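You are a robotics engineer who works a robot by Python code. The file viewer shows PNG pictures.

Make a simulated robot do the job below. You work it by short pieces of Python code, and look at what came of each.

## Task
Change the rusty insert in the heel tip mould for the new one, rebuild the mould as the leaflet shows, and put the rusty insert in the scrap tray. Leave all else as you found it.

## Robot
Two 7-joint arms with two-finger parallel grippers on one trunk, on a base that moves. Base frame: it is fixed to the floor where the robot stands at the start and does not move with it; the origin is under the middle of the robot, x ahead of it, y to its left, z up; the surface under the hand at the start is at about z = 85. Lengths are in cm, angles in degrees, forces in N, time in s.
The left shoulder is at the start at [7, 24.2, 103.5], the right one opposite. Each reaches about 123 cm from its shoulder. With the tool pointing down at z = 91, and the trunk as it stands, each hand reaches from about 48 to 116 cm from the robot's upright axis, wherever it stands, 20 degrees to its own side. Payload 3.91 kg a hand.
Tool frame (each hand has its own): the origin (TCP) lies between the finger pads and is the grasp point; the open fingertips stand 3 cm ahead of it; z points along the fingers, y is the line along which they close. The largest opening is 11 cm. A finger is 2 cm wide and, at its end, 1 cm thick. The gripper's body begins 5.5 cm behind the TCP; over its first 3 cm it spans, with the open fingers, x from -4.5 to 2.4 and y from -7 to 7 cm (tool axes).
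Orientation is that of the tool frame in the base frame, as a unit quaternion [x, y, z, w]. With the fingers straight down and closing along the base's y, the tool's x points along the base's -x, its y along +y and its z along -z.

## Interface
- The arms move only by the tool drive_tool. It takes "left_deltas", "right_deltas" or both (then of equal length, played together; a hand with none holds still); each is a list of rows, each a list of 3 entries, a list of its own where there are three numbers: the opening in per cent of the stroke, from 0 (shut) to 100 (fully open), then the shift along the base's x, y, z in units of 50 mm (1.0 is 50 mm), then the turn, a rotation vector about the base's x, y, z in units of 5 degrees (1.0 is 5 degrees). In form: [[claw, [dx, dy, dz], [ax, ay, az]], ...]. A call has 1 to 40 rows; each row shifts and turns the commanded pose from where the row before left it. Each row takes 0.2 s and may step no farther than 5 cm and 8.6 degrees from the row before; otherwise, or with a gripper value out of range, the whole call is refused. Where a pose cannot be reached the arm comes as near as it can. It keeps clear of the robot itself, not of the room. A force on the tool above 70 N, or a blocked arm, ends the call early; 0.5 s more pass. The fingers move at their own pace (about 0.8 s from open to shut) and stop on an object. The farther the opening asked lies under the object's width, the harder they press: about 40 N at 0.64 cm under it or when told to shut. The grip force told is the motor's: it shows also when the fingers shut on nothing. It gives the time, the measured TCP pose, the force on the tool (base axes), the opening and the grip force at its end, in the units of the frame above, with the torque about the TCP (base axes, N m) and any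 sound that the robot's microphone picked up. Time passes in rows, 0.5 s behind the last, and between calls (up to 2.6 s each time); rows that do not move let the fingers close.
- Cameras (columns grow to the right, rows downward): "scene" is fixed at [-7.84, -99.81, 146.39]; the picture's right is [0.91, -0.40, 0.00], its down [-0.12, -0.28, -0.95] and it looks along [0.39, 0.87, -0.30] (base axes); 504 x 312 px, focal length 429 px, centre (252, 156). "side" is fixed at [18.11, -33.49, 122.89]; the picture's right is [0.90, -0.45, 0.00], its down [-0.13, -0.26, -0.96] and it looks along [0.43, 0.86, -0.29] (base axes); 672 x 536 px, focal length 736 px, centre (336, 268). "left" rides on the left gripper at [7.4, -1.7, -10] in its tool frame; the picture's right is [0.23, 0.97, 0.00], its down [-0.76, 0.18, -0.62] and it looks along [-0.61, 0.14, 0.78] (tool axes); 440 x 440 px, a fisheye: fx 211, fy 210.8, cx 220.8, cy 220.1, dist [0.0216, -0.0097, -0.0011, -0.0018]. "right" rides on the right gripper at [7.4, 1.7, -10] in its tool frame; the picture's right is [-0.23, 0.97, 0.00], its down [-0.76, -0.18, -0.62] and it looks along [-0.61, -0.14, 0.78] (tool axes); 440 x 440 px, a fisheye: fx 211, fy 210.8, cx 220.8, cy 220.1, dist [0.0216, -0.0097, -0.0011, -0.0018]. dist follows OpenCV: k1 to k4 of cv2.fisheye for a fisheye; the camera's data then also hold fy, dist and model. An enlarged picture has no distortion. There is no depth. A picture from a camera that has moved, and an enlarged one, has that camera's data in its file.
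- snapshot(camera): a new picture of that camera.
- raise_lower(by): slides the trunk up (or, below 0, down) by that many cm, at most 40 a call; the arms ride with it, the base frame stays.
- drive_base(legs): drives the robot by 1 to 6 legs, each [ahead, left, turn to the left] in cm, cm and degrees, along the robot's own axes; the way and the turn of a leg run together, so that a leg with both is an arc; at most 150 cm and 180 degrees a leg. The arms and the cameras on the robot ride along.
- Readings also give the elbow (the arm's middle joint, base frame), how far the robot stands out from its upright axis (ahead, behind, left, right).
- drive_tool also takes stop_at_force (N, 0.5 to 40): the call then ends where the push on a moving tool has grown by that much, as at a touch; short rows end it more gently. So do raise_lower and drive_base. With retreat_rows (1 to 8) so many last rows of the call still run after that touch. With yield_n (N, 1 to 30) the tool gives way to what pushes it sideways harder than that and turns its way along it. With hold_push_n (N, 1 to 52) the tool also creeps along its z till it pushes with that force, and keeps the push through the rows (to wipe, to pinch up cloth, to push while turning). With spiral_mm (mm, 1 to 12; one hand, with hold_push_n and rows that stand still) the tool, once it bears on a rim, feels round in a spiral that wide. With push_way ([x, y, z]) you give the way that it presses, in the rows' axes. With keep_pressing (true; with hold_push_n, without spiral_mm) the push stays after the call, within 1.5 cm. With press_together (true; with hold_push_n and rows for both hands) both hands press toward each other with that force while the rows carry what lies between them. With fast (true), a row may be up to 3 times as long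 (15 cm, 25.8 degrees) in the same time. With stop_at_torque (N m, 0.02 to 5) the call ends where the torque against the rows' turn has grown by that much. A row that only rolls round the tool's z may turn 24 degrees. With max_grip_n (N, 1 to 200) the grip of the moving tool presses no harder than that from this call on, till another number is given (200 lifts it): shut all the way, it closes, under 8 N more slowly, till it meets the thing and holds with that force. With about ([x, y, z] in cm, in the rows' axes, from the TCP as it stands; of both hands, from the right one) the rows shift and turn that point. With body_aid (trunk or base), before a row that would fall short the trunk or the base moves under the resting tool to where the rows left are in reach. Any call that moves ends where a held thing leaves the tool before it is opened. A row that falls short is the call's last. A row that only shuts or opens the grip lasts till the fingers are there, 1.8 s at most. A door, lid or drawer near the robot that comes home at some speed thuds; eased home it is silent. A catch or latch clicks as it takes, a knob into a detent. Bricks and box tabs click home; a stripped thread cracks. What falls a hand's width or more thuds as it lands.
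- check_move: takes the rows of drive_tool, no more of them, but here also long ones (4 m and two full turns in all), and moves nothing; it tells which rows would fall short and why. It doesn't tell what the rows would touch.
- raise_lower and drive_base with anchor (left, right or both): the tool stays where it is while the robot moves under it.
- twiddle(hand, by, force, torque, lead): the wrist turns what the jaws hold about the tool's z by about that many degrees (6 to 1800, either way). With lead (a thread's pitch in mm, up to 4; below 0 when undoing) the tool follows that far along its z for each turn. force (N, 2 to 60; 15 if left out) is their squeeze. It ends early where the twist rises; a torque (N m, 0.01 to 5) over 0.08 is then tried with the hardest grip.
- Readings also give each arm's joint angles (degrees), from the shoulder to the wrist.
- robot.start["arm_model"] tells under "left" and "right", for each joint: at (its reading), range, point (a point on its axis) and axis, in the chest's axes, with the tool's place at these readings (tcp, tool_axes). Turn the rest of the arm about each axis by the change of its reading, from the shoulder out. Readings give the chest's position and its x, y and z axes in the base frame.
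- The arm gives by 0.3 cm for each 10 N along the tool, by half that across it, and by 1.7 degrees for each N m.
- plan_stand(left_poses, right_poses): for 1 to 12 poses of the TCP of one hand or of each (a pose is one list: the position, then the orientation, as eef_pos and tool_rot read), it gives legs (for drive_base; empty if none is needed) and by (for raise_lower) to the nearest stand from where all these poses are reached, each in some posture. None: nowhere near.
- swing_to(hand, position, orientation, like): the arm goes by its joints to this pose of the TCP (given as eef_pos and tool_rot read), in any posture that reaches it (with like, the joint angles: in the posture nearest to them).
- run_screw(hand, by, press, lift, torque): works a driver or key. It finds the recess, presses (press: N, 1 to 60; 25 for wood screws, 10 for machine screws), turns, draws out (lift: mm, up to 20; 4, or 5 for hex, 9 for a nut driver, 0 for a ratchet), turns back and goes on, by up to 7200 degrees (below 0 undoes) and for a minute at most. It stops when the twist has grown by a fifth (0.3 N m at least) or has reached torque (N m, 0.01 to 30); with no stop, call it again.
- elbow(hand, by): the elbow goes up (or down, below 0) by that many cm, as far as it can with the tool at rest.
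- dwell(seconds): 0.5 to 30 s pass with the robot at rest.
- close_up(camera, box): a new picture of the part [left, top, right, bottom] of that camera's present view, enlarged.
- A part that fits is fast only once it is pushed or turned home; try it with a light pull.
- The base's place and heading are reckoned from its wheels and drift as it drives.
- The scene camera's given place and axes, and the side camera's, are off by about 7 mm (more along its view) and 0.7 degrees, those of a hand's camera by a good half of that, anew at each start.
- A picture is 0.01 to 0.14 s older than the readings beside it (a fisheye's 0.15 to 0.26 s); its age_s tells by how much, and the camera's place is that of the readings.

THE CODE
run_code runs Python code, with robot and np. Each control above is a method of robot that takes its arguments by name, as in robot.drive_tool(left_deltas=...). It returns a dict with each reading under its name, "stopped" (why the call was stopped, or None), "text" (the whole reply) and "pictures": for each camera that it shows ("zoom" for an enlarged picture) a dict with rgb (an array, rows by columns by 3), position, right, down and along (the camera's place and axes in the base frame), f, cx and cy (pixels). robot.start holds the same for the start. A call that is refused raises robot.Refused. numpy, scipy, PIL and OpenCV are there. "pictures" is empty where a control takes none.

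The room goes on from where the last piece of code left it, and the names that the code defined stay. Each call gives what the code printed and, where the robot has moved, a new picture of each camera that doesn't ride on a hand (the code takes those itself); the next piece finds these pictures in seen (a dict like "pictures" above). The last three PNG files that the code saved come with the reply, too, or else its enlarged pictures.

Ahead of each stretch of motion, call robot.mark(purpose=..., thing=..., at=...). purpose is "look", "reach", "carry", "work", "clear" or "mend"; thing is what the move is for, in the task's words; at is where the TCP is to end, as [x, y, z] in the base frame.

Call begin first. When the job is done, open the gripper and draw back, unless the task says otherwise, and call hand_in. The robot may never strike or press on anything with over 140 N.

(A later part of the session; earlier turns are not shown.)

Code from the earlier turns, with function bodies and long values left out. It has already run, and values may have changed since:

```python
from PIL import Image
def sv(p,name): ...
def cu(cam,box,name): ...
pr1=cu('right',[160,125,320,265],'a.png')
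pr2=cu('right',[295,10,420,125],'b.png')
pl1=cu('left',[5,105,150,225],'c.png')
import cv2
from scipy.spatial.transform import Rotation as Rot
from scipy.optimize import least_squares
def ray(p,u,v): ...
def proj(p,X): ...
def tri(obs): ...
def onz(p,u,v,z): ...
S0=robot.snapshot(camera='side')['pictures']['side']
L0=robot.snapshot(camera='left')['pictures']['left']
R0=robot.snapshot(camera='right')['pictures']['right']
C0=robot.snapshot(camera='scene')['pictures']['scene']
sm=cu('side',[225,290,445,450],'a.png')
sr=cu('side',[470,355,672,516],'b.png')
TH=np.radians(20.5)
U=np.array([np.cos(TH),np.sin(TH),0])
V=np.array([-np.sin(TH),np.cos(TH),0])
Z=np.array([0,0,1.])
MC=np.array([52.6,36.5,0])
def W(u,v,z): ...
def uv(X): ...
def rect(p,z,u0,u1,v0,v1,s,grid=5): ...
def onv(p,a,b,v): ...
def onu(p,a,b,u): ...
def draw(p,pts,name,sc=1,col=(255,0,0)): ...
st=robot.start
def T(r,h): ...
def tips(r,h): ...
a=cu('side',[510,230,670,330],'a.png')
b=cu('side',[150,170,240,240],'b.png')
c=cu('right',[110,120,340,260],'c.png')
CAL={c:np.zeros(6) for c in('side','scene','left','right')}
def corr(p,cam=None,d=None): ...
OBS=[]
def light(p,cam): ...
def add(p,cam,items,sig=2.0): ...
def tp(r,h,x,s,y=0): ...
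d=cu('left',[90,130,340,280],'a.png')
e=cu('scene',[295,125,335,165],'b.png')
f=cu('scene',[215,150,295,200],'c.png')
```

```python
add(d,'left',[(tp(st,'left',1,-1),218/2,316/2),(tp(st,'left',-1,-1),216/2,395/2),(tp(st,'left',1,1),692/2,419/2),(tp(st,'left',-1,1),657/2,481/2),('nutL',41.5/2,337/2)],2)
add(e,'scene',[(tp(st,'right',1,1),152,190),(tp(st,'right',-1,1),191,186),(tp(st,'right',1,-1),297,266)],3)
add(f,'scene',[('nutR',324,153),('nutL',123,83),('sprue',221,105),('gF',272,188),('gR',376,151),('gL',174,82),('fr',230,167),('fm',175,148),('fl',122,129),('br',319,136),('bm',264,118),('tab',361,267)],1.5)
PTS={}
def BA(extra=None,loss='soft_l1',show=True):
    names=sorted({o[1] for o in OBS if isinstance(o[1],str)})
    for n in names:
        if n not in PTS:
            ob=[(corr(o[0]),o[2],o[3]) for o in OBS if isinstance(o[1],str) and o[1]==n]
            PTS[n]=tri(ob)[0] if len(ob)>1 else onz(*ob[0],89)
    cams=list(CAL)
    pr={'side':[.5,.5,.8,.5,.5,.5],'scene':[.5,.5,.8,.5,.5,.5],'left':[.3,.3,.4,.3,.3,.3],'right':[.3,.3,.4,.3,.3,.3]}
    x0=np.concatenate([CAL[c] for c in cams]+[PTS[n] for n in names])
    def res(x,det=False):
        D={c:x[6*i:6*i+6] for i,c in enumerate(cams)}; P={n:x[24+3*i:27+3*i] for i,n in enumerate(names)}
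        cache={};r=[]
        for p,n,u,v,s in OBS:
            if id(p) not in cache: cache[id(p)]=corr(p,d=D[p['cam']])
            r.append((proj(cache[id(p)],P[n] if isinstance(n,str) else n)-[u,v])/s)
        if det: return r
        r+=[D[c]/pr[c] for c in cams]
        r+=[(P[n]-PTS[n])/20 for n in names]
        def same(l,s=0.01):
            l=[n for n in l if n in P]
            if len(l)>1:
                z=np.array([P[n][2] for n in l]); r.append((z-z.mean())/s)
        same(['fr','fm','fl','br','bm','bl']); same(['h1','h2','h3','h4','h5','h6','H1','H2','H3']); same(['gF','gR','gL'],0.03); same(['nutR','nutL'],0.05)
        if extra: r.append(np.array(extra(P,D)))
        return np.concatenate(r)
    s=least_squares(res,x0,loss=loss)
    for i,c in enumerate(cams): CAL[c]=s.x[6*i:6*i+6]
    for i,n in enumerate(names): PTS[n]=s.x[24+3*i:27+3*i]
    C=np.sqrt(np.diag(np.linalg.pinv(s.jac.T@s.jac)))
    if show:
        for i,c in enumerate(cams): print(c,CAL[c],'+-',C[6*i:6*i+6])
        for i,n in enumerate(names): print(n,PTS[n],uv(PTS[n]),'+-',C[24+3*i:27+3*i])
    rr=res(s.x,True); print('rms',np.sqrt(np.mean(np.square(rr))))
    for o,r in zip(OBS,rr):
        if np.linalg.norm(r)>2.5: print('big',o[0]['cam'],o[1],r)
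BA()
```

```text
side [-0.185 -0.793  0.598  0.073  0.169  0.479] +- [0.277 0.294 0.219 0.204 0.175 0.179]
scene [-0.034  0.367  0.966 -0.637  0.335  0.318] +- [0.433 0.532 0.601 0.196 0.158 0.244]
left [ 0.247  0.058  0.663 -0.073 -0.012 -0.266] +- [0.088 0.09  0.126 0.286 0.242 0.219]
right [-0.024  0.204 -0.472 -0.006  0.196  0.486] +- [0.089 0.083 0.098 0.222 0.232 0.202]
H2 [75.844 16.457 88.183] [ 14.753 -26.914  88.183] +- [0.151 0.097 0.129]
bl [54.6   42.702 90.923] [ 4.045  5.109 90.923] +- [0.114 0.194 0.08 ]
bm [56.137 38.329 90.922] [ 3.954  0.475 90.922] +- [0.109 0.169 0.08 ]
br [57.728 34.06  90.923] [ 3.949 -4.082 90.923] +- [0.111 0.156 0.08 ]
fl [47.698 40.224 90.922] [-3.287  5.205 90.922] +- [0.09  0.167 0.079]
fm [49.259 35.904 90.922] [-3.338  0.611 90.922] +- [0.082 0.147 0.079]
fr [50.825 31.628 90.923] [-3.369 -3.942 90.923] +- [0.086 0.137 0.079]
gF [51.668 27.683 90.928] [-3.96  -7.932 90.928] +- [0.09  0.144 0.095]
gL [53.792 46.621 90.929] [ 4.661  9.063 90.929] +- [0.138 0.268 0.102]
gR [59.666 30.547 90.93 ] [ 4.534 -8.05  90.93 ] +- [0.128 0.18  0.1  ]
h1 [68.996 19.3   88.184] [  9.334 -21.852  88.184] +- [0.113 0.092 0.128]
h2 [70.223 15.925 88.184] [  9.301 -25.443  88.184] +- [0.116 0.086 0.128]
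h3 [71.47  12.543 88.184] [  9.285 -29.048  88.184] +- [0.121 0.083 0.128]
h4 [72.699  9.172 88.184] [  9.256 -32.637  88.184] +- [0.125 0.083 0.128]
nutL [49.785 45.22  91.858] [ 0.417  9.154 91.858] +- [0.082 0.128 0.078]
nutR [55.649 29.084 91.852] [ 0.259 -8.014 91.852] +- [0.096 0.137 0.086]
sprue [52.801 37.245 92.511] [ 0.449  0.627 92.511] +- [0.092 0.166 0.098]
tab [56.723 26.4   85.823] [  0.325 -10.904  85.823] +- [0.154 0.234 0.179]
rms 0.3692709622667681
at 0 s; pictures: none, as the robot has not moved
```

```python
TH=np.radians(20.0); U=np.array([np.cos(TH),np.sin(TH),0]); V=np.array([-np.sin(TH),np.cos(TH),0]); MC=np.array([52.72,37.15,0])
for n in PTS: print(n,uv(PTS[n]))
def shot(cam,X,half,name=None):
    full=corr(robot.snapshot(camera=cam)['pictures'][cam],cam)
    H,Wd=full['rgb'].shape[:2]; c=proj(full,np.array(X)); hy=half*H/Wd
    x0=int(np.clip(c[0]-half,0,Wd-2*half)); y0=int(np.clip(c[1]-hy,0,H-2*hy))
    p=corr(robot.close_up(camera=cam,box=[x0,y0,int(x0+2*half),int(y0+2*hy)])['pictures']['zoom'],cam)
    if name: sv(p,name)
    return p
def circ(X,r,n=48,a0=0,a1=360):
    t=np.radians(np.linspace(a0,a1,n)); return np.array(X)+r*(np.cos(t)[:,None]*U+np.sin(t)[:,None]*V)
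def over(p,curves,name,sc=1,crop=None,col=(255,0,0)):
    im=np.asarray(p['rgb']).astype('uint8').copy()
    if sc!=1: im=cv2.resize(im,None,fx=sc,fy=sc,interpolation=cv2.INTER_CUBIC)
    for c in curves:
        for q in np.atleast_2d(proj(p,np.array(c))):
            x,y=(q+0.5)*sc-0.5
            if abs(x)<1e4 and abs(y)<1e4: cv2.circle(im,(int(round(x*16)),int(round(y*16))),10,col,-1,cv2.LINE_AA,4)
    if crop is not None: im=im[int(crop[1]*sc):int(crop[3]*sc),int(crop[0]*sc):int(crop[2]*sc)]
    if name: Image.fromarray(im).save(name)
    return im
def at(n,z): return np.array([PTS[n][0],PTS[n][1],z])
p=shot('side',at('nutR',90.5)-3*U+1*V,56)
cv=[circ(at('nutR',91.85),1.4),circ(at('nutR',90.65),1.4),circ(at('nutR',89.85),.7,24),circ(at('nutR',89.65),.75,24),circ(at('fr',90.92),.5,24),circ(at('fr',89.7),.6,24),circ(at('gF',89.7),.8,24),circ(at('gR',89.7),.6,24)]
over(p,cv,'a.png',1.5)
p=shot('side',at('sprue',90.5),56)
over(p,[circ(at('sprue',92.5),1.0),circ(at('sprue',91.8),1.65),circ(at('sprue',89.7),1.65),circ(at('fm',89.7),.6,24)],'b.png',1.5)
s=corr(sm,'side')
for nm,px in dict(plateFRtop=(429,352),plateFRbot=(429,383),baseFRtop=(429,416),baseFRbot=(429,481)).items():
    print(nm,onu(s,*px,-5.8))
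print(uv(onz(s,429,352,89.7)),uv(onz(s,29,187,89.7)),uv(onz(s,640,244,89.7)))
```

```text
H2 [ 14.653 -27.354  88.183]
bl [ 3.665  4.574 90.923]
bm [ 3.614 -0.06  90.922]
br [ 3.649 -4.617 90.923]
fl [-3.667  4.607 90.922]
fm [-3.678  0.012 90.922]
fr [-3.67  -4.541 90.923]
gF [-4.226 -8.536 90.928]
gL [ 4.246  8.534 90.929]
gR [ 4.269 -8.58  90.93 ]
h1 [  9.19  -22.34   88.184]
h2 [  9.188 -25.931  88.184]
h3 [  9.203 -29.536  88.184]
h4 [  9.205 -33.124  88.184]
nutL [ 0.002  8.588 91.858]
nutR [-0.006 -8.581 91.852]
sprue [ 0.108  0.061 92.511]
tab [  0.085 -11.47   85.823]
plateFRtop [ -5.8   -10.193  89.762]
plateFRbot [ -5.8   -10.199  88.64 ]
baseFRtop [ -5.8   -10.206  87.436]
baseFRbot [ -5.8   -10.221  85.03 ]
[ -5.707 -10.113  89.7  ] [-5.619 10.526 89.7  ] [  5.931 -10.149  89.7  ]
at 0 s; pictures: a.png, b.png
```

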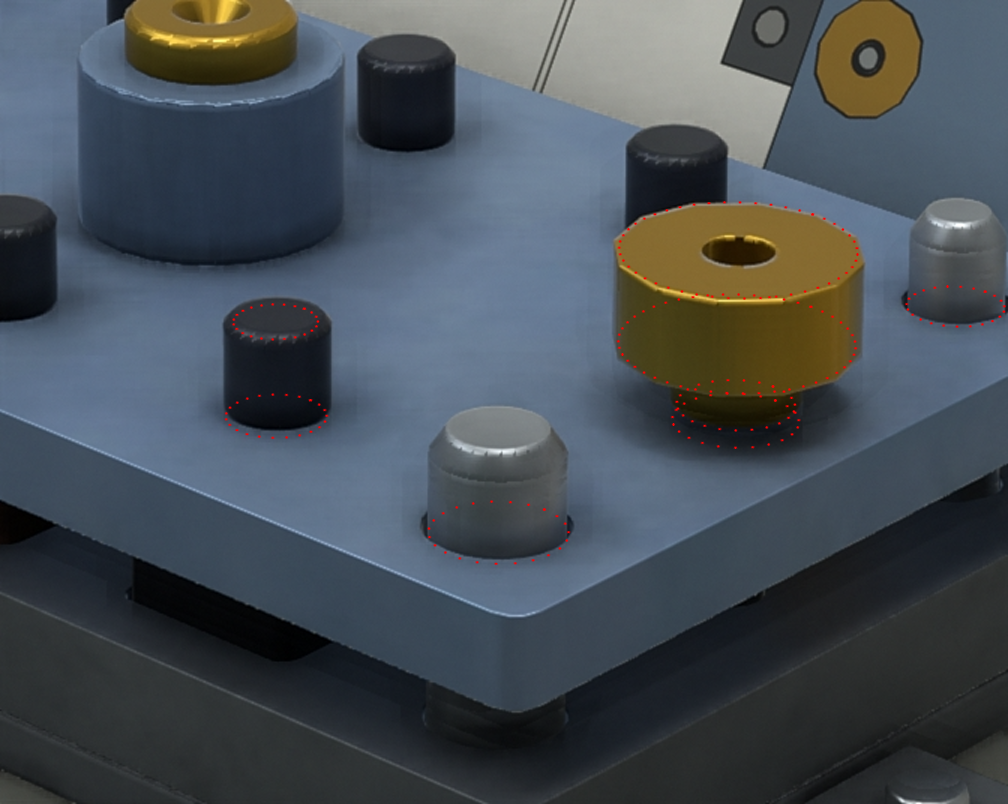

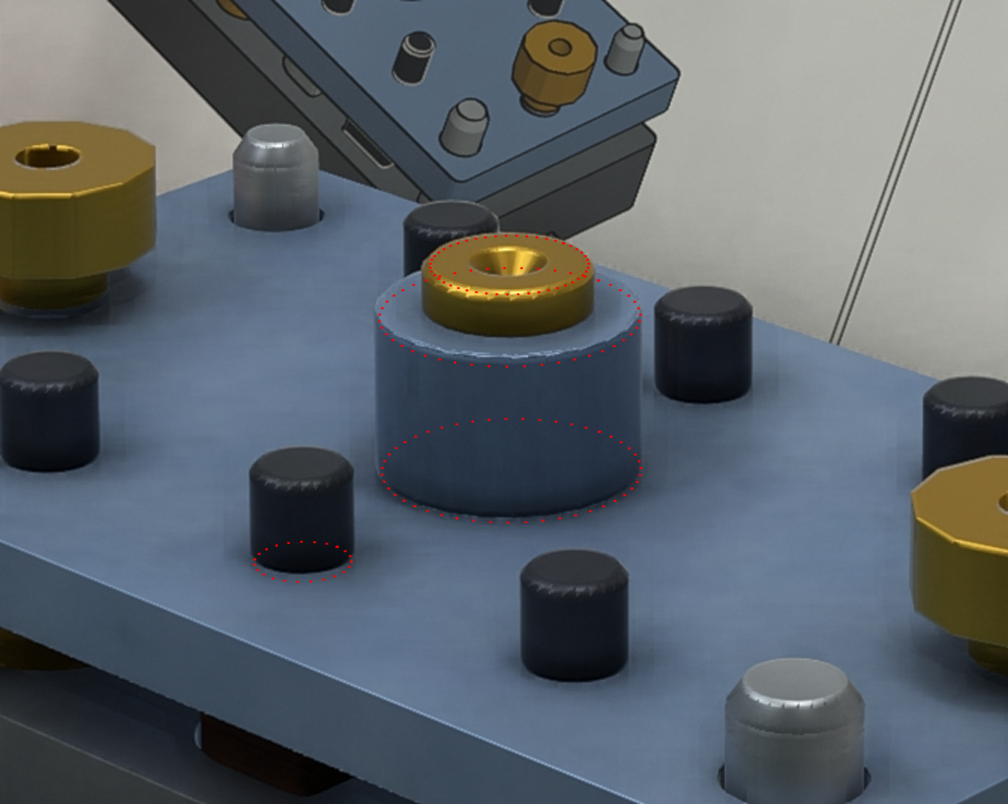

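```python
ST=dict(robot.start)
def upd(r):
    for k,v in r.items():
        if k not in('pictures',): ST[k]=v
    return r
RD=Rot.from_quat([0,1,0,0])
def Ryaw(y): return Rot.from_euler('z',y,degrees=True)*RD
def yaw_of(h):
    R=Rot.from_quat(ST[h+'_tool_rot'])*RD.inv(); return R.as_euler('ZYX',degrees=True)
def pos(h): return np.array(ST[h+'_eef_pos'],float)
def pct(w): return float(np.clip(w/11*100,0,100))
CLAW={'left':100.,'right':100.}
def ease(n): 
    t=np.arange(1,n+1)/n; return t*t*(3-2*t)
def bez(p0,p1,p2,p3,step=3.2,nmin=3):
    t=np.linspace(0,1,400)[:,None]; B=(1-t)**3*p0+3*(1-t)**2*t*p1+3*(1-t)*t*t*p2+t**3*p3
    s=np.r_[0,np.cumsum(np.linalg.norm(np.diff(B,axis=0),axis=1))]
    n=max(nmin,int(np.ceil(s[-1]/step))+1); t=np.arange(1,n+1)/n; e=0.35*t+0.65*(t*t*(3-2*t))
    return [np.array([np.interp(k*s[-1],s,B[:,i]) for i in range(3)]) for k in e]
def lin(p0,p1,n): return [p0+(p1-p0)*k/n for k in range(1,n+1)]
def mkrows(h,pts,yaw=None,claw=None,turn=(0,None),cl=(0,None),start=None):
    n=len(pts); p=pos(h) if start is None else start; R0_=Rot.from_quat(ST[h+'_tool_rot']); rows=[]
    rv=np.zeros(3) if yaw is None else (Ryaw(yaw)*R0_.inv()).as_rotvec(degrees=True)
    def frac(i,ab):
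        a,b=ab; b=n if b is None else (b if b>=0 else n+b); return float(np.clip((i-a)/max(b-a,1),0,1))
    c0=CLAW[h]; c1=c0 if claw is None else claw
    for i,q in enumerate(pts):
        c=c0+(c1-c0)*frac(i+1,cl)
        rows.append([float(c),[float(x) for x in (q-p)/5],[float(x) for x in rv*(frac(i+1,turn)-frac(i,turn))/5]]); p=q
    return rows
def rep(h,r=ST):
    print(h,'t=%.1f'%ST['time_s'],'uvz',uv(pos(h)),'ypr',yaw_of(h),'w',ST[h+'_width'],'grip',ST[h+'_grip_force'],'F',ST[h+'_wrist_force'],'T',ST[h+'_ft_torque'],'stop:',r.get('stopped'))
def extra_text(r):
    keys=('time_s','left_','right_','trunk','robot x','stands','chest')
    t=[l for l in r['text'].split('\n') if not l.startswith(keys)]
    if t: print('  >>',' | '.join(t))
def run(h,rows,quiet=False,**kw):
    r=upd(robot.drive_tool(**{h+'_deltas':rows},**kw)); CLAW[h]=rows[-1][0]
    if not quiet: rep(h,r); extra_text(r)
    return r
def go(h,pts,yaw=None,claw=None,turn=(0,None),cl=(0,None),quiet=False,**kw):
    return run(h,mkrows(h,pts,yaw,claw,turn,cl),quiet,**kw)
def mark(p,t,a): robot.mark(purpose=p,thing=t,at=[float(x) for x in a])
tour=[W(-3.67,-4.57,96),W(-3.67,-4.57,93),W(9.2,-40.3,91.3),W(9.2,-22.3,91.3),W(3.65,4.6,93),W(-3.65,4.6,93),W(-3.65,0,90.5),W(-3,-25,89),W(15,-41,91.5),W(0,18,92)]
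r=robot.check_move(right_deltas=mkrows('right',tour,yaw=20,turn=(0,1))); print(r['text'])
tour=[W(0,8.58,97),W(0,8.58,93),W(-8.3,17,88.5),W(-8.3,21,88),W(0,0,93),W(0,0,100),W(-5,22,102)]
r=robot.check_move(left_deltas=mkrows('left',tour,yaw=20,turn=(0,1))); print(r['text'])
```

```text
right hand would fall short: row 10 (row 10: joint 2 at its end (1 is at the shoulder); short by 4.0 cm and 0.0 degrees; no clear posture reaches the last pose from here; it does with the base 7.1 cm ahead and 7.1 to the left; it does with the tool turned by [14.0, 5.0, 0.0] degrees about the base axes; with body_aid the robot looks for a place from which the rows are in reach)
every row is in reach
at 0 s; pictures: scene, side
```

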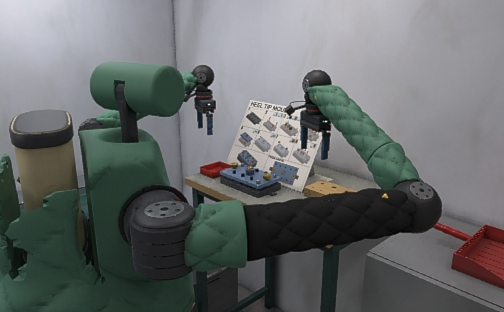

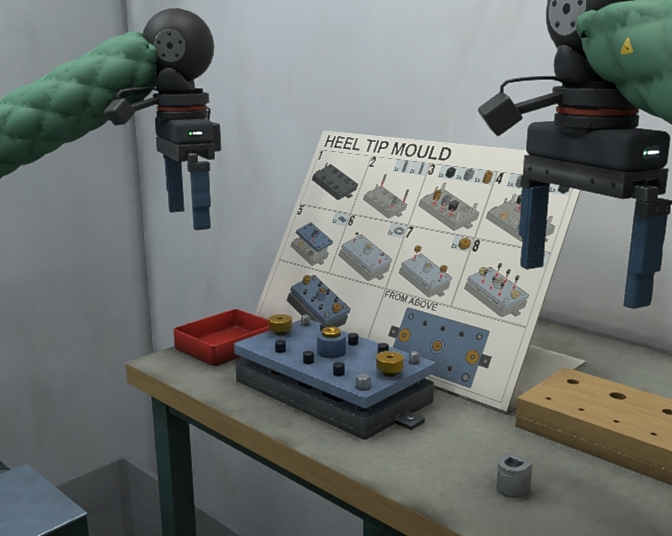

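```python
PIN={'fr':(-3.66,-4.58),'fm':(-3.66,0),'fl':(-3.66,4.58),'br':(3.66,-4.58),'bm':(3.66,0),'bl':(3.66,4.58)}
tgt=W(*PIN['fr'],95.0)
mark('reach','front right pin of the mould',W(*PIN['fr'],93.0))
p0=pos('right')
go('right',bez(p0,p0+(tgt-p0)*[.4,.4,.15],tgt+5*Z,tgt),yaw=20,claw=pct(2.6),turn=(0,-2),cl=(0,-2))
print(ST['right_joint angles'],ST['chest position'])
pa=shot('right',W(-2.0,-4.0,91),62)
cv=[circ(at(n,90.92),.5,16) for n in PIN]+[circ(at('nutR',91.85),.42,12),circ(at('gF',90.92),.5,16),circ(at('sprue',92.5),1.0,16),tips(ST,'right')]
over(pa,cv,'a.png',2)
pb=shot('side',W(-3.66,-4.58,91.5),56); over(pb,cv,'b.png',1)
```

```text
right t=3.3 uvz [-3.919 -4.831 95.23 ] ypr [19.923  0.     0.   ] w 2.59 grip 0.1 F [0.3, 0.0, 0.6] T [-0.01, -0.06, 0.0] stop: None
  >> right joints allow a turn about the tool's z of: [290.0, -70.0]
[98.3, -2.5, -84.5, 102.9, -81.2, 92.9, -93.9] [0.55, 0.59, 103.27]
at 3 s; pictures: scene, side, a.png, b.png
```

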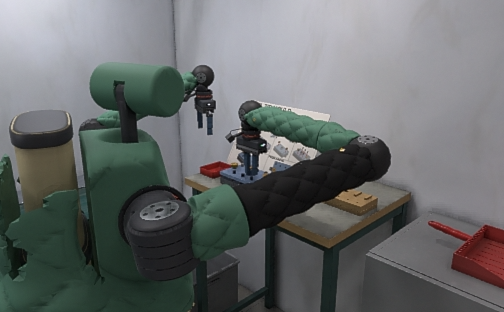

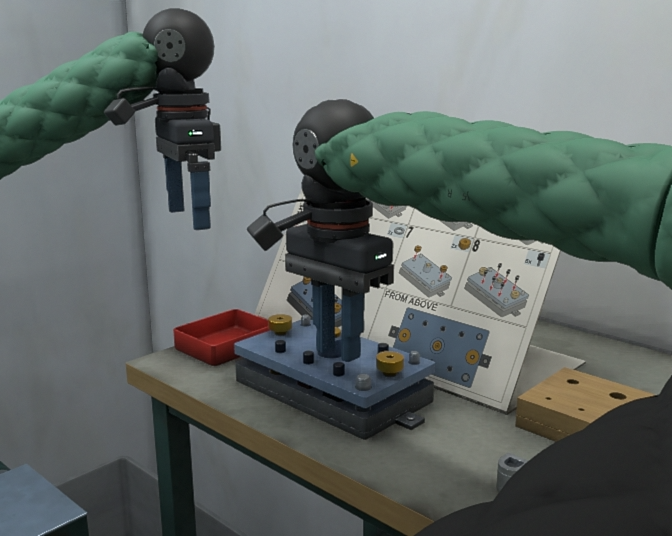

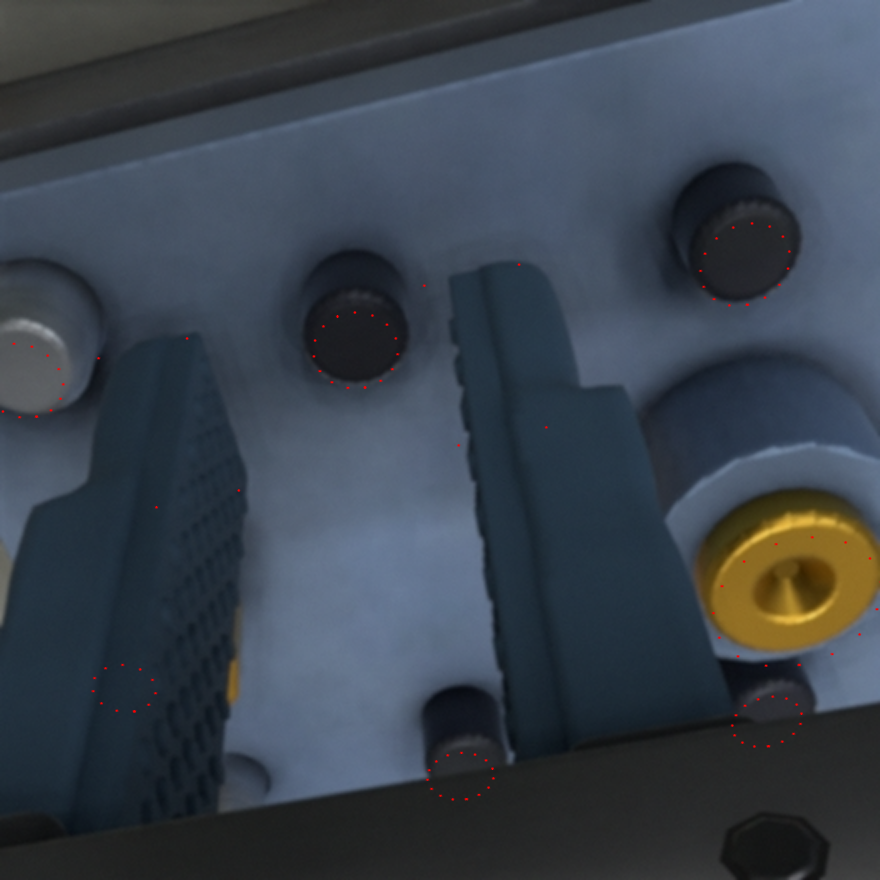

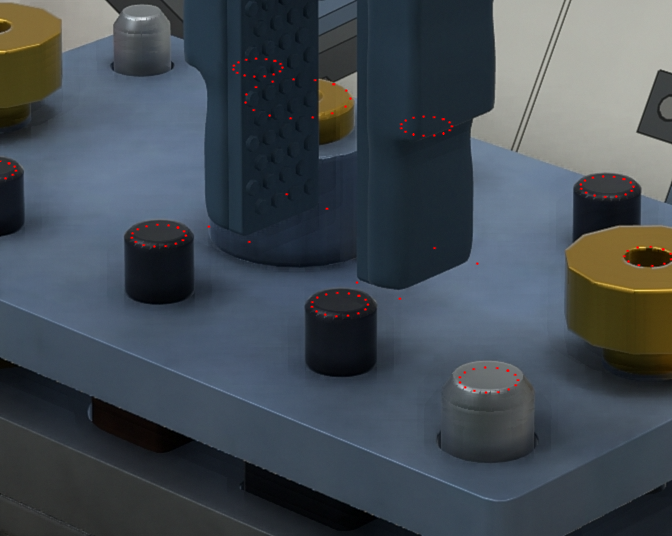

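```python
from scipy.ndimage import map_coordinates, gaussian_filter
def hull_pts(p,circles,n=72):
    P=np.concatenate([proj(p,circ(c,r,73)) for c,r in circles]).astype('float32')
    H=cv2.convexHull(P).reshape(-1,2).astype(float); H=np.vstack([H,H[:1]])
    s=np.r_[0,np.cumsum(np.linalg.norm(np.diff(H,axis=0),axis=1))]; t=np.linspace(0,s[-1],n,endpoint=False)
    f=lambda t: np.stack([np.interp(t%s[-1],s,H[:,i]) for i in(0,1)],1)
    Q=f(t); Tn=f(t+s[-1]/n*.5)-f(t-s[-1]/n*.5); Tn/=np.linalg.norm(Tn,axis=1)[:,None]; N=np.stack([Tn[:,1],-Tn[:,0]],1)
    if np.mean(np.sum((Q-Q.mean(0))*N,1))<0: N=-N
    return Q,N
def fit_sil(p,circles,pol=1,rng=12,chan=None,keep=None,sig=1.0):
    im=np.asarray(p['rgb']).astype(float); g=im.mean(2) if chan is None else im@np.array(chan)
    g=gaussian_filter(g,sig); Q,N=hull_pts(p,circles)
    if keep is not None:
        m=keep(Q,N); Q=Q[m];N=N[m]
    gy,gx=np.gradient(g)
    best=(-1e9,None)
    for dx in range(-rng,rng+1):
        for dy in range(-rng,rng+1):
            c=[Q[:,1]+dy,Q[:,0]+dx]; e=pol*(map_coordinates(gx,c,order=1)*N[:,0]+map_coordinates(gy,c,order=1)*N[:,1])
            sc=np.sum(np.sign(e)*np.sqrt(np.abs(e)))
            if sc>best[0]: best=(sc,np.array([dx,dy],float))
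    sh=best[1]; off=0
    for it in range(3):
        ts=np.arange(-3,3.01,0.1); Pp=(Q+sh+off*N)[:,None,:]+ts[None,:,None]*N[:,None,:]; c=[Pp[...,1],Pp[...,0]]
        e=pol*(map_coordinates(gx,c,order=1)*N[:,:1]+map_coordinates(gy,c,order=1)*N[:,1:])
        mx=e.max(1); w=np.clip(e-0.6*mx[:,None],0,None); d=(w*ts).sum(1)/np.maximum(w.sum(1),1e-9)
        ok=(mx>0.2*np.median(mx))&(np.abs(ts[e.argmax(1)])<2.9)
        A=np.c_[N,np.ones(len(N))][ok]
        s=least_squares(lambda x:np.r_[A@x-d[ok],0.5*(x[2]+off)],np.zeros(3),loss='soft_l1',f_scale=0.5)
        sh=sh+s.x[:2]; off+=s.x[2]
    return sh,off,float(np.sqrt(np.mean(s.fun**2))),ok.mean(),Q+sh+off*N
def pin_c(X): # X top centre
    return [(X,0.52),(X-0.11*Z,0.625),(X-1.13*Z,0.625)]
def obs_sil(p,items,name=None,sc=2,sig=1.0,addit=True,**kw):
    im=cv2.resize(np.asarray(p['rgb']).astype('uint8'),None,fx=sc,fy=sc,interpolation=cv2.INTER_CUBIC); out=[]
    for n,X,circles,k2 in items:
        sh,off,rms,fr,Q=fit_sil(p,circles,**{**kw,**k2}); q=proj(p,X)+sh; out.append((n,q[0],q[1]))
        print(n,'shift',sh,'off %.2f rms %.2f ok %.2f'%(off,rms,fr),'on z:',uv(onz(p,q[0],q[1],X[2])))
        for a in Q:
            x,y=(a+0.5)*sc-0.5; cv2.circle(im,(int(round(x*16)),int(round(y*16))),10,(255,0,0),-1,cv2.LINE_AA,4)
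    if name: Image.fromarray(im).save(name)
    if addit: add(p,p['cam'],out,sig)
    return out
def pin_it(n,**k): return (n,PTS[n],pin_c(PTS[n]),k)
pa2=shot('right',W(-3.0,-1.0,91),75)
obs_sil(pa2,[pin_it(n) for n in('fr','fm','fl')],'a.png',addit=False)
obs_sil(pa,[pin_it(n) for n in('fr','fm')],None,addit=False)
obs_sil(pb,[pin_it(n) for n in('fr','fm')],'b.png',addit=False,sc=1.5)
obs_sil(corr(sm,'side'),[pin_it(n) for n in('fr','fm','fl','bm')],'c.png',addit=False,sc=1.5)
```

```text
fr shift [ 0.03  -4.557] off 0.19 rms 0.60 ok 0.96 on z: [-3.829 -4.503 90.923]
fm shift [ 0.745 -4.277] off 0.40 rms 0.53 ok 0.94 on z: [-3.817  0.043 90.922]
fl shift [ 0.762 -4.72 ] off 0.53 rms 0.26 ok 1.00 on z: [-3.814  4.609 90.922]
fr shift [ 0.159 -6.09 ] off 0.27 rms 0.77 ok 0.94 on z: [-3.824 -4.501 90.923]
fm shift [ 0.931 -5.853] off 0.62 rms 0.57 ok 0.90 on z: [-3.817  0.04  90.922]
fr shift [ 0.957 -2.3  ] off 0.99 rms 0.58 ok 1.00 on z: [-3.586 -4.486 90.923]
fm shift [-0.136 -2.954] off 1.00 rms 0.57 ok 1.00 on z: [-3.584  0.111 90.922]
fr shift [ 0.189 -1.422] off 0.40 rms 0.28 ok 1.00 on z: [-3.578 -4.464 90.923]
fm shift [-0.342 -1.723] off 0.37 rms 0.27 ok 1.00 on z: [-3.577  0.133 90.922]
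fl shift [-0.432 -1.467] off 0.29 rms 0.25 ok 1.00 on z: [-3.581  4.724 90.922]
bm shift [ 0.008 -1.351] off 0.28 rms 0.30 ok 1.00 on z: [ 3.717  0.032 90.922]
at 3 s; pictures: a.png, b.png, c.png
```

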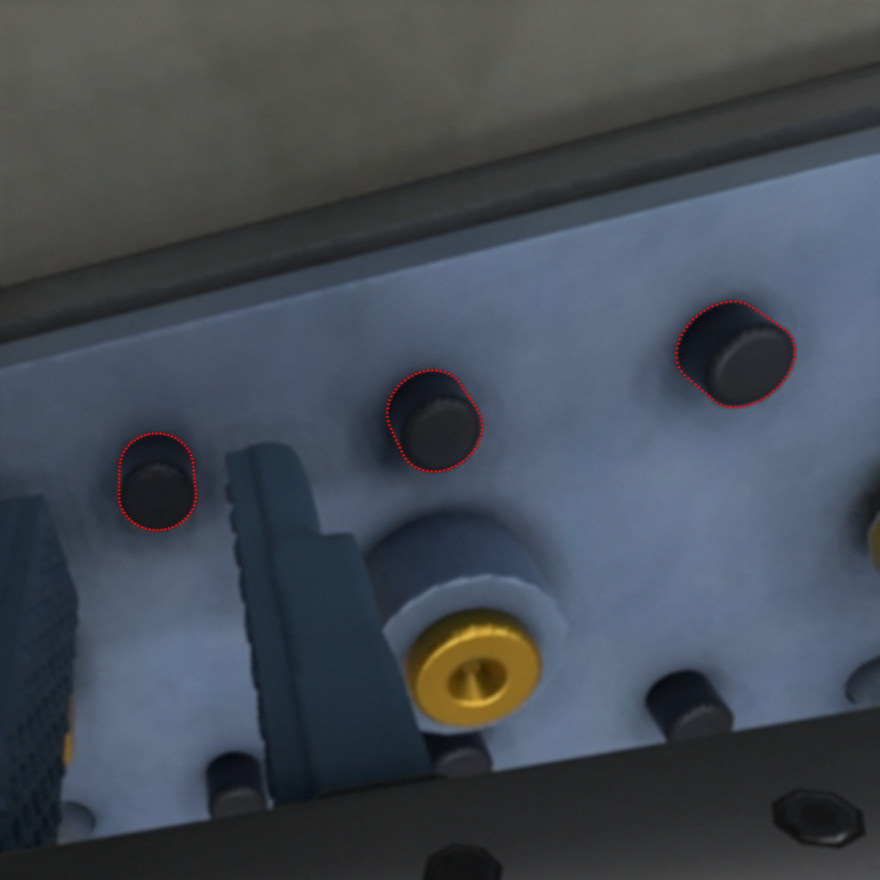

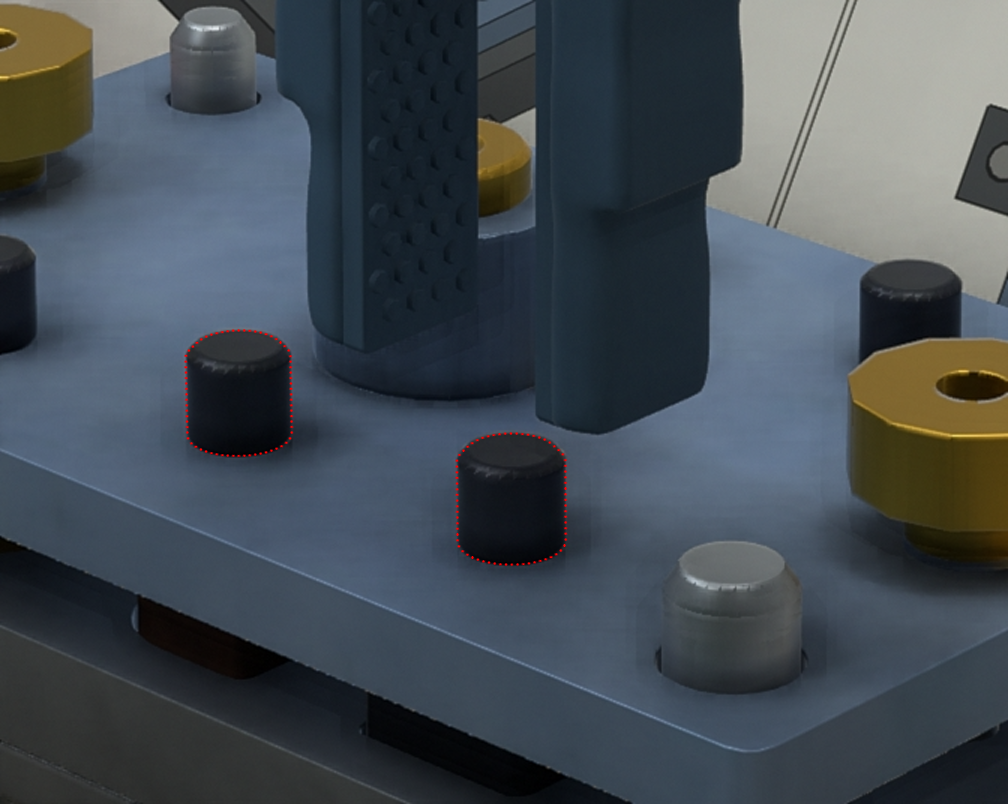

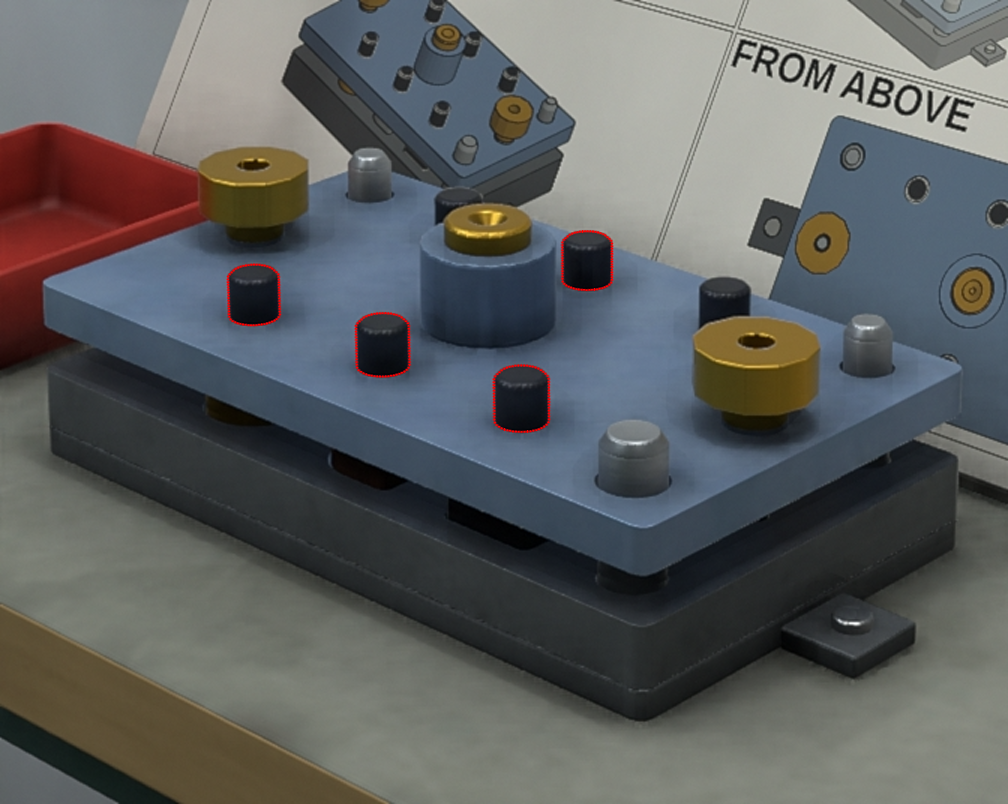

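```python
def tp(r,h,x,s,y=0.07):
    p,R=T(r,h); return p+R.apply([x,s*(r[h+'_width']/2+y),3])
OBS[:]=[(o[0],o[1],o[2],o[3],o[4]) for o in OBS if isinstance(o[1],str) and not (o[0]['cam']=='side' and o[1] in('fr','fm','fl','bm'))]
add(a,'side',[(tp(st,'right',1,1),71,224),(tp(st,'right',-1,1),141,214),(tp(st,'right',1,-1),477,380)],4)
add(b,'side',[(tp(st,'left',1,1),156,326),(tp(st,'left',-1,1),259,316)],5)
add(c,'right',[(tp(st,'right',1,1),(672)/2,(356)/2),(tp(st,'right',-1,1),672/2,433/2),(tp(st,'right',1,-1),177/2,465/2),(tp(st,'right',-1,-1),212/2,531/2)],1.5)
add(d,'left',[(tp(st,'left',1,-1),218/2,316/2),(tp(st,'left',-1,-1),216/2,395/2),(tp(st,'left',1,1),692/2,419/2),(tp(st,'left',-1,1),657/2,481/2)],1.5)
add(e,'scene',[(tp(st,'right',1,1),152,190),(tp(st,'right',-1,1),191,186),(tp(st,'right',1,-1),297,266)],3)
add(pb,'side',[(tp(ST,'right',1,1),364/1.5,350/1.5),(tp(ST,'right',1,-1),536/1.5,419/1.5),(tp(ST,'right',-1,1),479/1.5,302/1.5)],2)
add(pa,'right',[(tp(ST,'right',1,-1),200/2,334/2),(tp(ST,'right',1,1),450/2,274/2),(tp(ST,'right',-1,-1),247/2,473/2)],2)
import io,contextlib
with contextlib.redirect_stdout(io.StringIO()):
    obs_sil(pa2,[pin_it(n) for n in('fr','fm','fl')],sig=0.7)
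    obs_sil(corr(sm,'side'),[pin_it(n) for n in('fr','fm','fl','bm')],sig=0.5)
add(pa2,'right',[('sprue',475/2,679/2)],1.5)
BA()
pa=corr(pa); over(pa,[tp(ST,'right',x,s)[None] for x in np.linspace(-1,1,9) for s in(-1,1)]+[circ(PTS[n],.52,16) for n in PIN],'a.png',2)
pb=corr(pb); over(pb,[tp(ST,'right',x,s)[None] for x in np.linspace(-1,1,9) for s in(-1,1)]+[circ(PTS[n],.52,16) for n in PIN],'b.png',1.5)
```

```text
side [-0.366 -0.496  0.345  0.242  0.288  0.213] +- [0.208 0.25  0.145 0.18  0.143 0.144]
scene [-0.113  0.44   0.814 -0.625  0.365  0.189] +- [0.439 0.559 0.524 0.206 0.161 0.24 ]
left [ 0.252  0.085  0.503 -0.045 -0.03  -0.189] +- [0.073 0.08  0.093 0.271 0.196 0.182]
right [-0.154  0.314 -0.55  -0.001  0.132  0.359] +- [0.07  0.053 0.081 0.179 0.219 0.118]
H2 [75.877 16.306 88.255] [ 14.631 -27.507  88.255] +- [0.134 0.09  0.093]
bl [54.549 42.532 90.943] [ 3.56   4.432 90.943] +- [0.086 0.136 0.041]
bm [56.141 38.248 90.943] [ 3.59  -0.138 90.943] +- [0.063 0.095 0.041]
br [57.688 33.898 90.943] [ 3.556 -4.755 90.943] +- [0.082 0.116 0.041]
fl [47.636 40.08  90.941] [-3.776  4.493 90.941] +- [0.035 0.064 0.041]
fm [49.211 35.77  90.942] [-3.769 -0.097 90.942] +- [0.034 0.052 0.04 ]
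fr [50.781 31.468 90.943] [-3.766 -4.677 90.943] +- [0.034 0.043 0.039]
gF [51.614 27.512 90.923] [-4.336 -8.679 90.923] +- [0.069 0.11  0.07 ]
gL [53.755 46.473 90.926] [ 4.161  8.407 90.926] +- [0.128 0.251 0.08 ]
gR [59.656 30.431 90.928] [ 4.22  -8.686 90.928] +- [0.11  0.161 0.077]
h1 [68.984 19.122 88.255] [  9.117 -22.503  88.255] +- [0.103 0.084 0.092]
h2 [70.216 15.748 88.255] [  9.121 -26.095  88.255] +- [0.107 0.08  0.093]
h3 [71.471 12.367 88.255] [  9.144 -29.701  88.255] +- [0.11  0.077 0.093]
h4 [72.707  8.996 88.255] [  9.152 -33.292  88.255] +- [0.114 0.076 0.093]
nutL [49.753 45.1   91.834] [-0.069  8.486 91.834] +- [0.068 0.108 0.067]
nutR [55.614 28.943 91.841] [-0.087 -8.702 91.841] +- [0.077 0.114 0.07 ]
sprue [52.718 37.053 92.501] [-0.035 -0.091 92.501] +- [0.059 0.078 0.07 ]
tab [56.694 26.218 85.838] [ -0.005 -11.632  85.838] +- [0.142 0.218 0.154]
rms 0.6496203582946668
big right [ 62.223  16.417 103.941] [ 2.252 -2.494]
big right [ 62.245   5.267 103.963] [ 1.915 -1.864]
at 3 s; pictures: a.png, b.png
```

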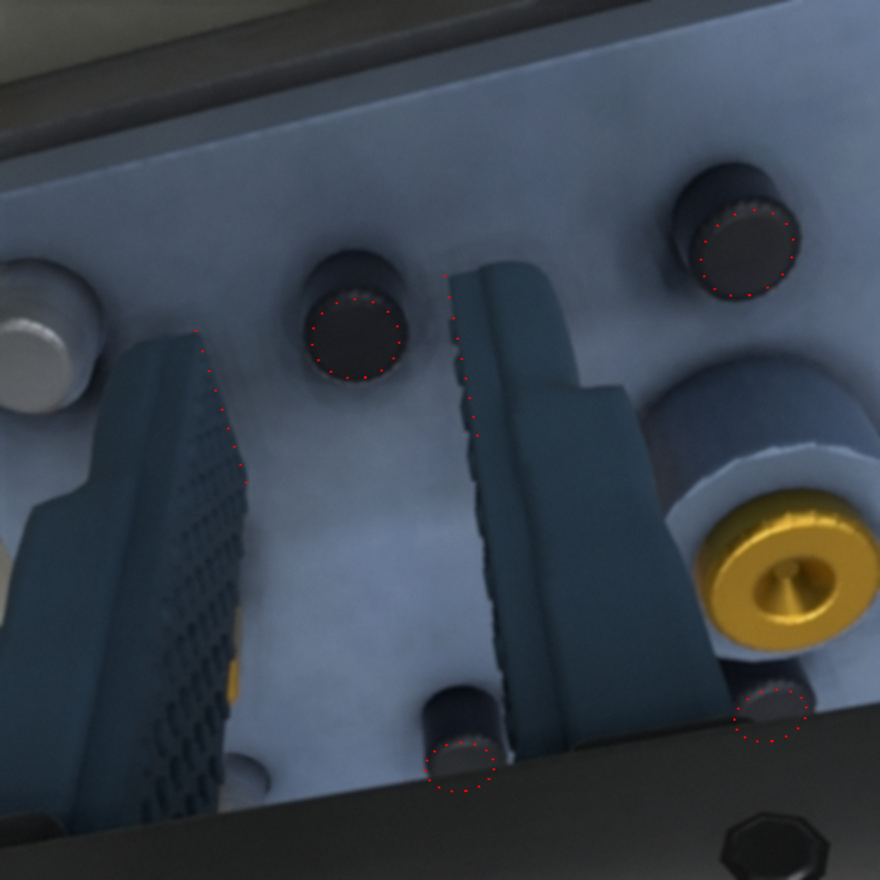

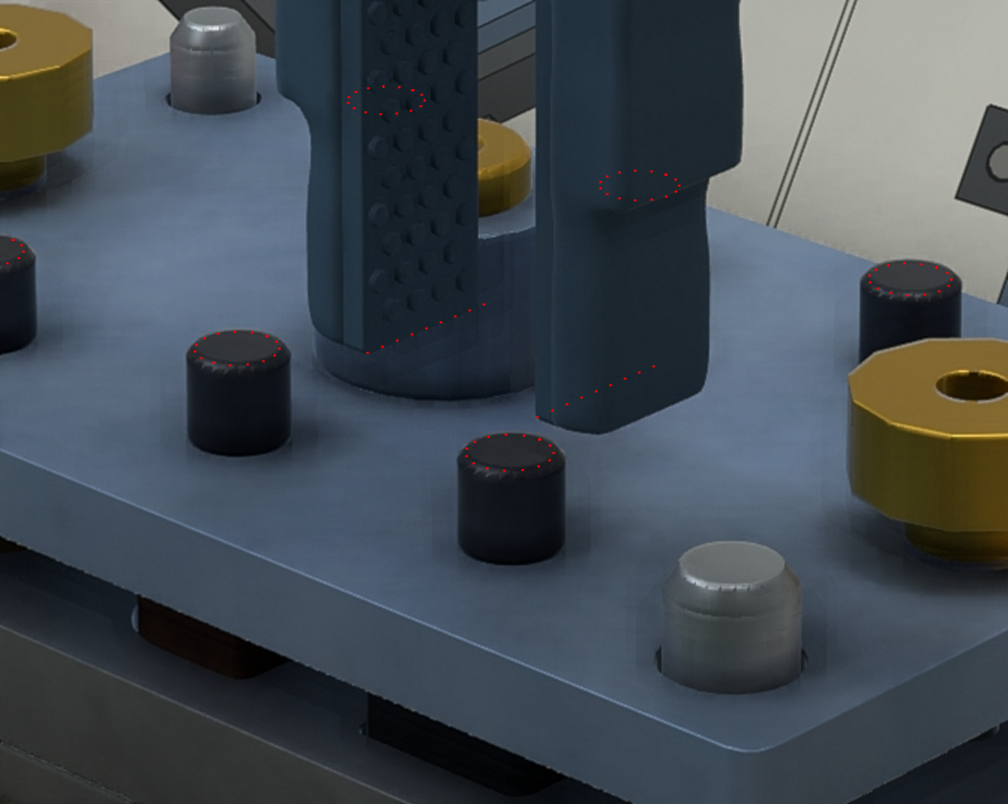

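```python
MC=MC-0.10*U-0.10*V
PIN={'fr':(-3.665,-4.58),'fm':(-3.665,0),'fl':(-3.665,4.58),'br':(3.665,-4.58),'bm':(3.665,0),'bl':(3.665,4.58)}
tgt=W(*PIN['fr'],93.05); p0=pos('right'); mid=np.r_[tgt[:2],94.2]
go('right',[mid]+lin(mid,tgt,2),yaw=20)
pa=shot('right',W(*PIN['fr'],90.5),37)
obs_sil(pa,[pin_it('fr')],'a.png',addit=False)
pb=shot('side',W(-3.66,-4.58,90.5),56); over(pb,[tp(ST,'right',x,s)[None] for x in np.linspace(-1,1,9) for s in(-1,1)],'b.png',1)
```

```text
right t=4.3 uvz [-3.605 -4.553 92.89 ] ypr [19.923  0.     0.   ] w 2.59 grip 0.1 F [0.4, 0.5, 1.6] T [-0.02, 0.03, 0.01] stop: None
  >> right joints allow a turn about the tool's z of: [290.0, -70.0]
fr shift [7.221 5.21 ] off -0.16 rms 0.67 ok 0.79 on z: [-3.575 -4.508 90.943]
at 4 s; pictures: scene, side, a.png, b.png
```

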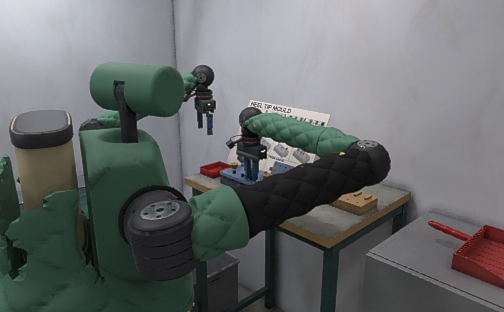

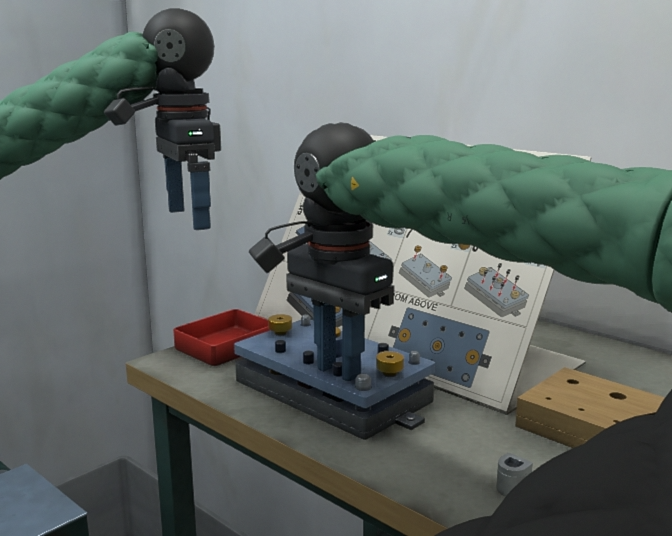

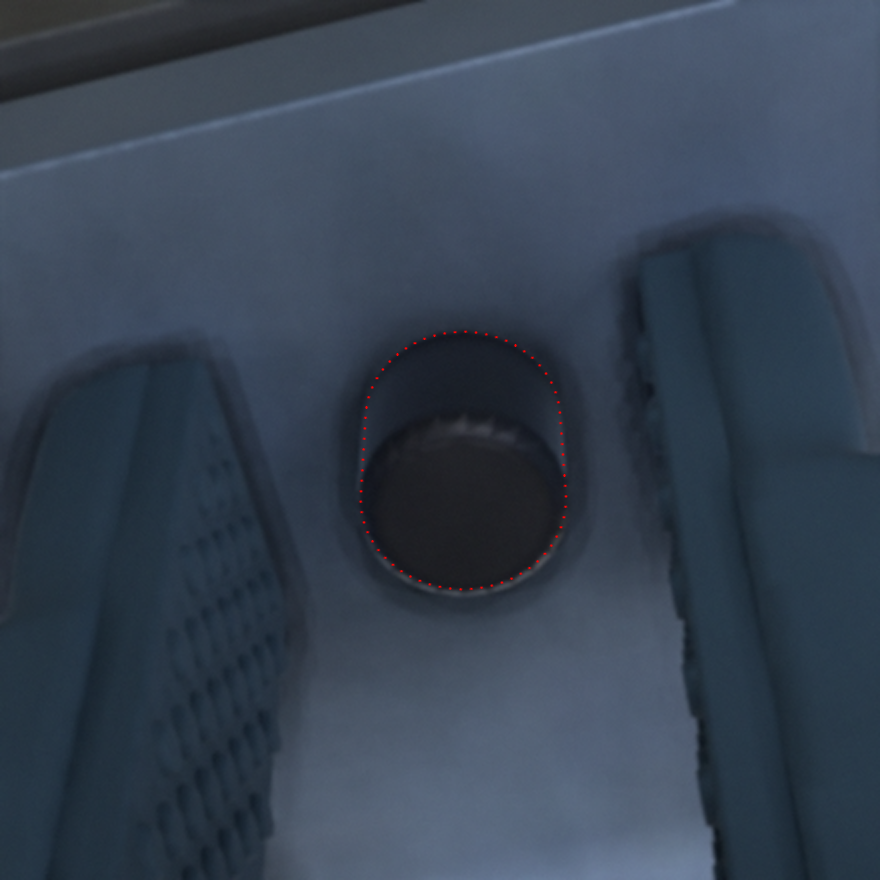

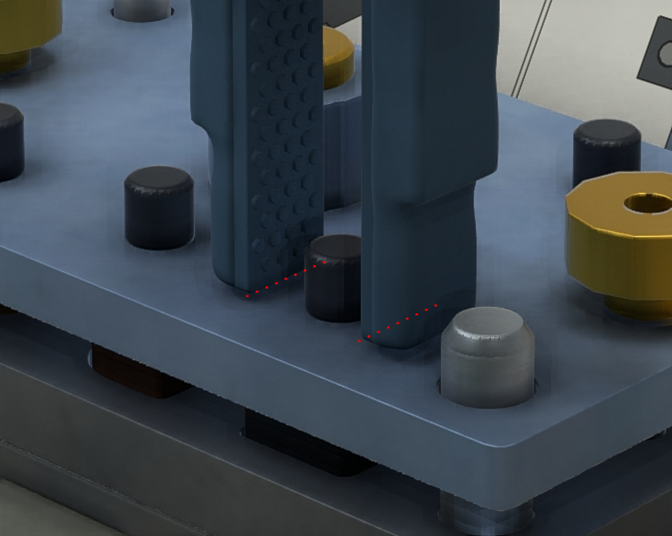

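```python
LOG=[]
CMD={'right':W(-3.665,-4.58,93.0),'left':pos('left')}
RCMD={'right':Ryaw(20),'left':Rot.from_quat(ST['left_tool_rot'])}
def mkrows(h,pts,yaw=None,claw=None,turn=(0,None),cl=(0,None),start=None):
    n=len(pts); p=CMD[h] if start is None else start; rows=[]
    rv=np.zeros(3) if yaw is None else ((yaw if isinstance(yaw,Rot) else Ryaw(yaw))*RCMD[h].inv()).as_rotvec(degrees=True)
    def frac(i,ab):
        a,b=ab; b=n if b is None else (b if b>=0 else n+b); return float(np.clip((i-a)/max(b-a,1),0,1))
    c0=CLAW[h]; c1=c0 if claw is None else claw
    for i,q in enumerate(pts):
        c=c0+(c1-c0)*frac(i+1,cl)
        rows.append([float(c),[float(x) for x in (q-p)/5],[float(x) for x in rv*(frac(i+1,turn)-frac(i,turn))/5]]); p=q
    return rows
def rep(h,r=ST):
    print(h,'t=%.1f'%ST['time_s'],'uvz',uv(pos(h)),'m-c',uv(pos(h))-uv(CMD[h]),'ypr',yaw_of(h).round(1),'w',ST[h+'_width'],'g',ST[h+'_grip_force'],'F',ST[h+'_wrist_force'],'T',ST[h+'_ft_torque'],('STOP: %s'%r['stopped']) if r.get('stopped') else '')
def extra_text(r):
    keys=('time_s','left_','right_','trunk','robot x','stands','chest','right joints allow','left joints allow')
    t=[l for l in r['text'].split('\n') if not l.startswith(keys)]
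    if t: print('  >>',' | '.join(t))
def book(h,rows):
    CLAW[h]=rows[-1][0]
    for w in rows:
        CMD[h]=CMD[h]+5*np.array(w[1]); RCMD[h]=Rot.from_rotvec(5*np.array(w[2]),degrees=True)*RCMD[h]
def run(h,rows,quiet=False,**kw):
    r=upd(robot.drive_tool(**{h+'_deltas':rows},**kw)); book(h,rows)
    LOG.append((h,uv(CMD[h]),uv(pos(h))))
    if not quiet: rep(h,r); extra_text(r)
    if r.get('stopped'): CMD[h]=pos(h)
    return r
def still(c,n=1): return [[float(c),[0,0,0],[0,0,0]] for _ in range(n)]
r=run('right',still(0),max_grip_n=20)
pg=shot('side',W(-3.66,-4.58,90.5),56,'a.png')
mark('carry','pin to the rack',W(9.25,-40.5,91.4))
r=go('right',[CMD['right']+Z*k for k in(0.3,0.9,1.8,2.9,3.9,4.5)],stop_at_force=12)
pb=shot('side',W(-3.66,-4.58,92),56,'b.png')
pa=shot('right',pos('right')-3.3*Z,50,'c.png')
```

```text
right t=5.8 uvz [-3.613 -4.604 92.88 ] m-c [ 0.052 -0.024 -0.12 ] ypr [20.   0.2  0.2] w 1.18 g 16.7 F [-1.3, 0.3, -0.1] T [0.02, 0.06, -0.04] 
right t=8.2 uvz [-3.556 -4.624 97.51 ] m-c [ 0.109 -0.044  0.01 ] ypr [20.  -0.   0.2] w 1.17 g 16.4 F [-0.2, -0.3, 0.2] T [0.03, -0.01, 0.0]
at 8 s; pictures: scene, side, a.png, b.png, c.png
```

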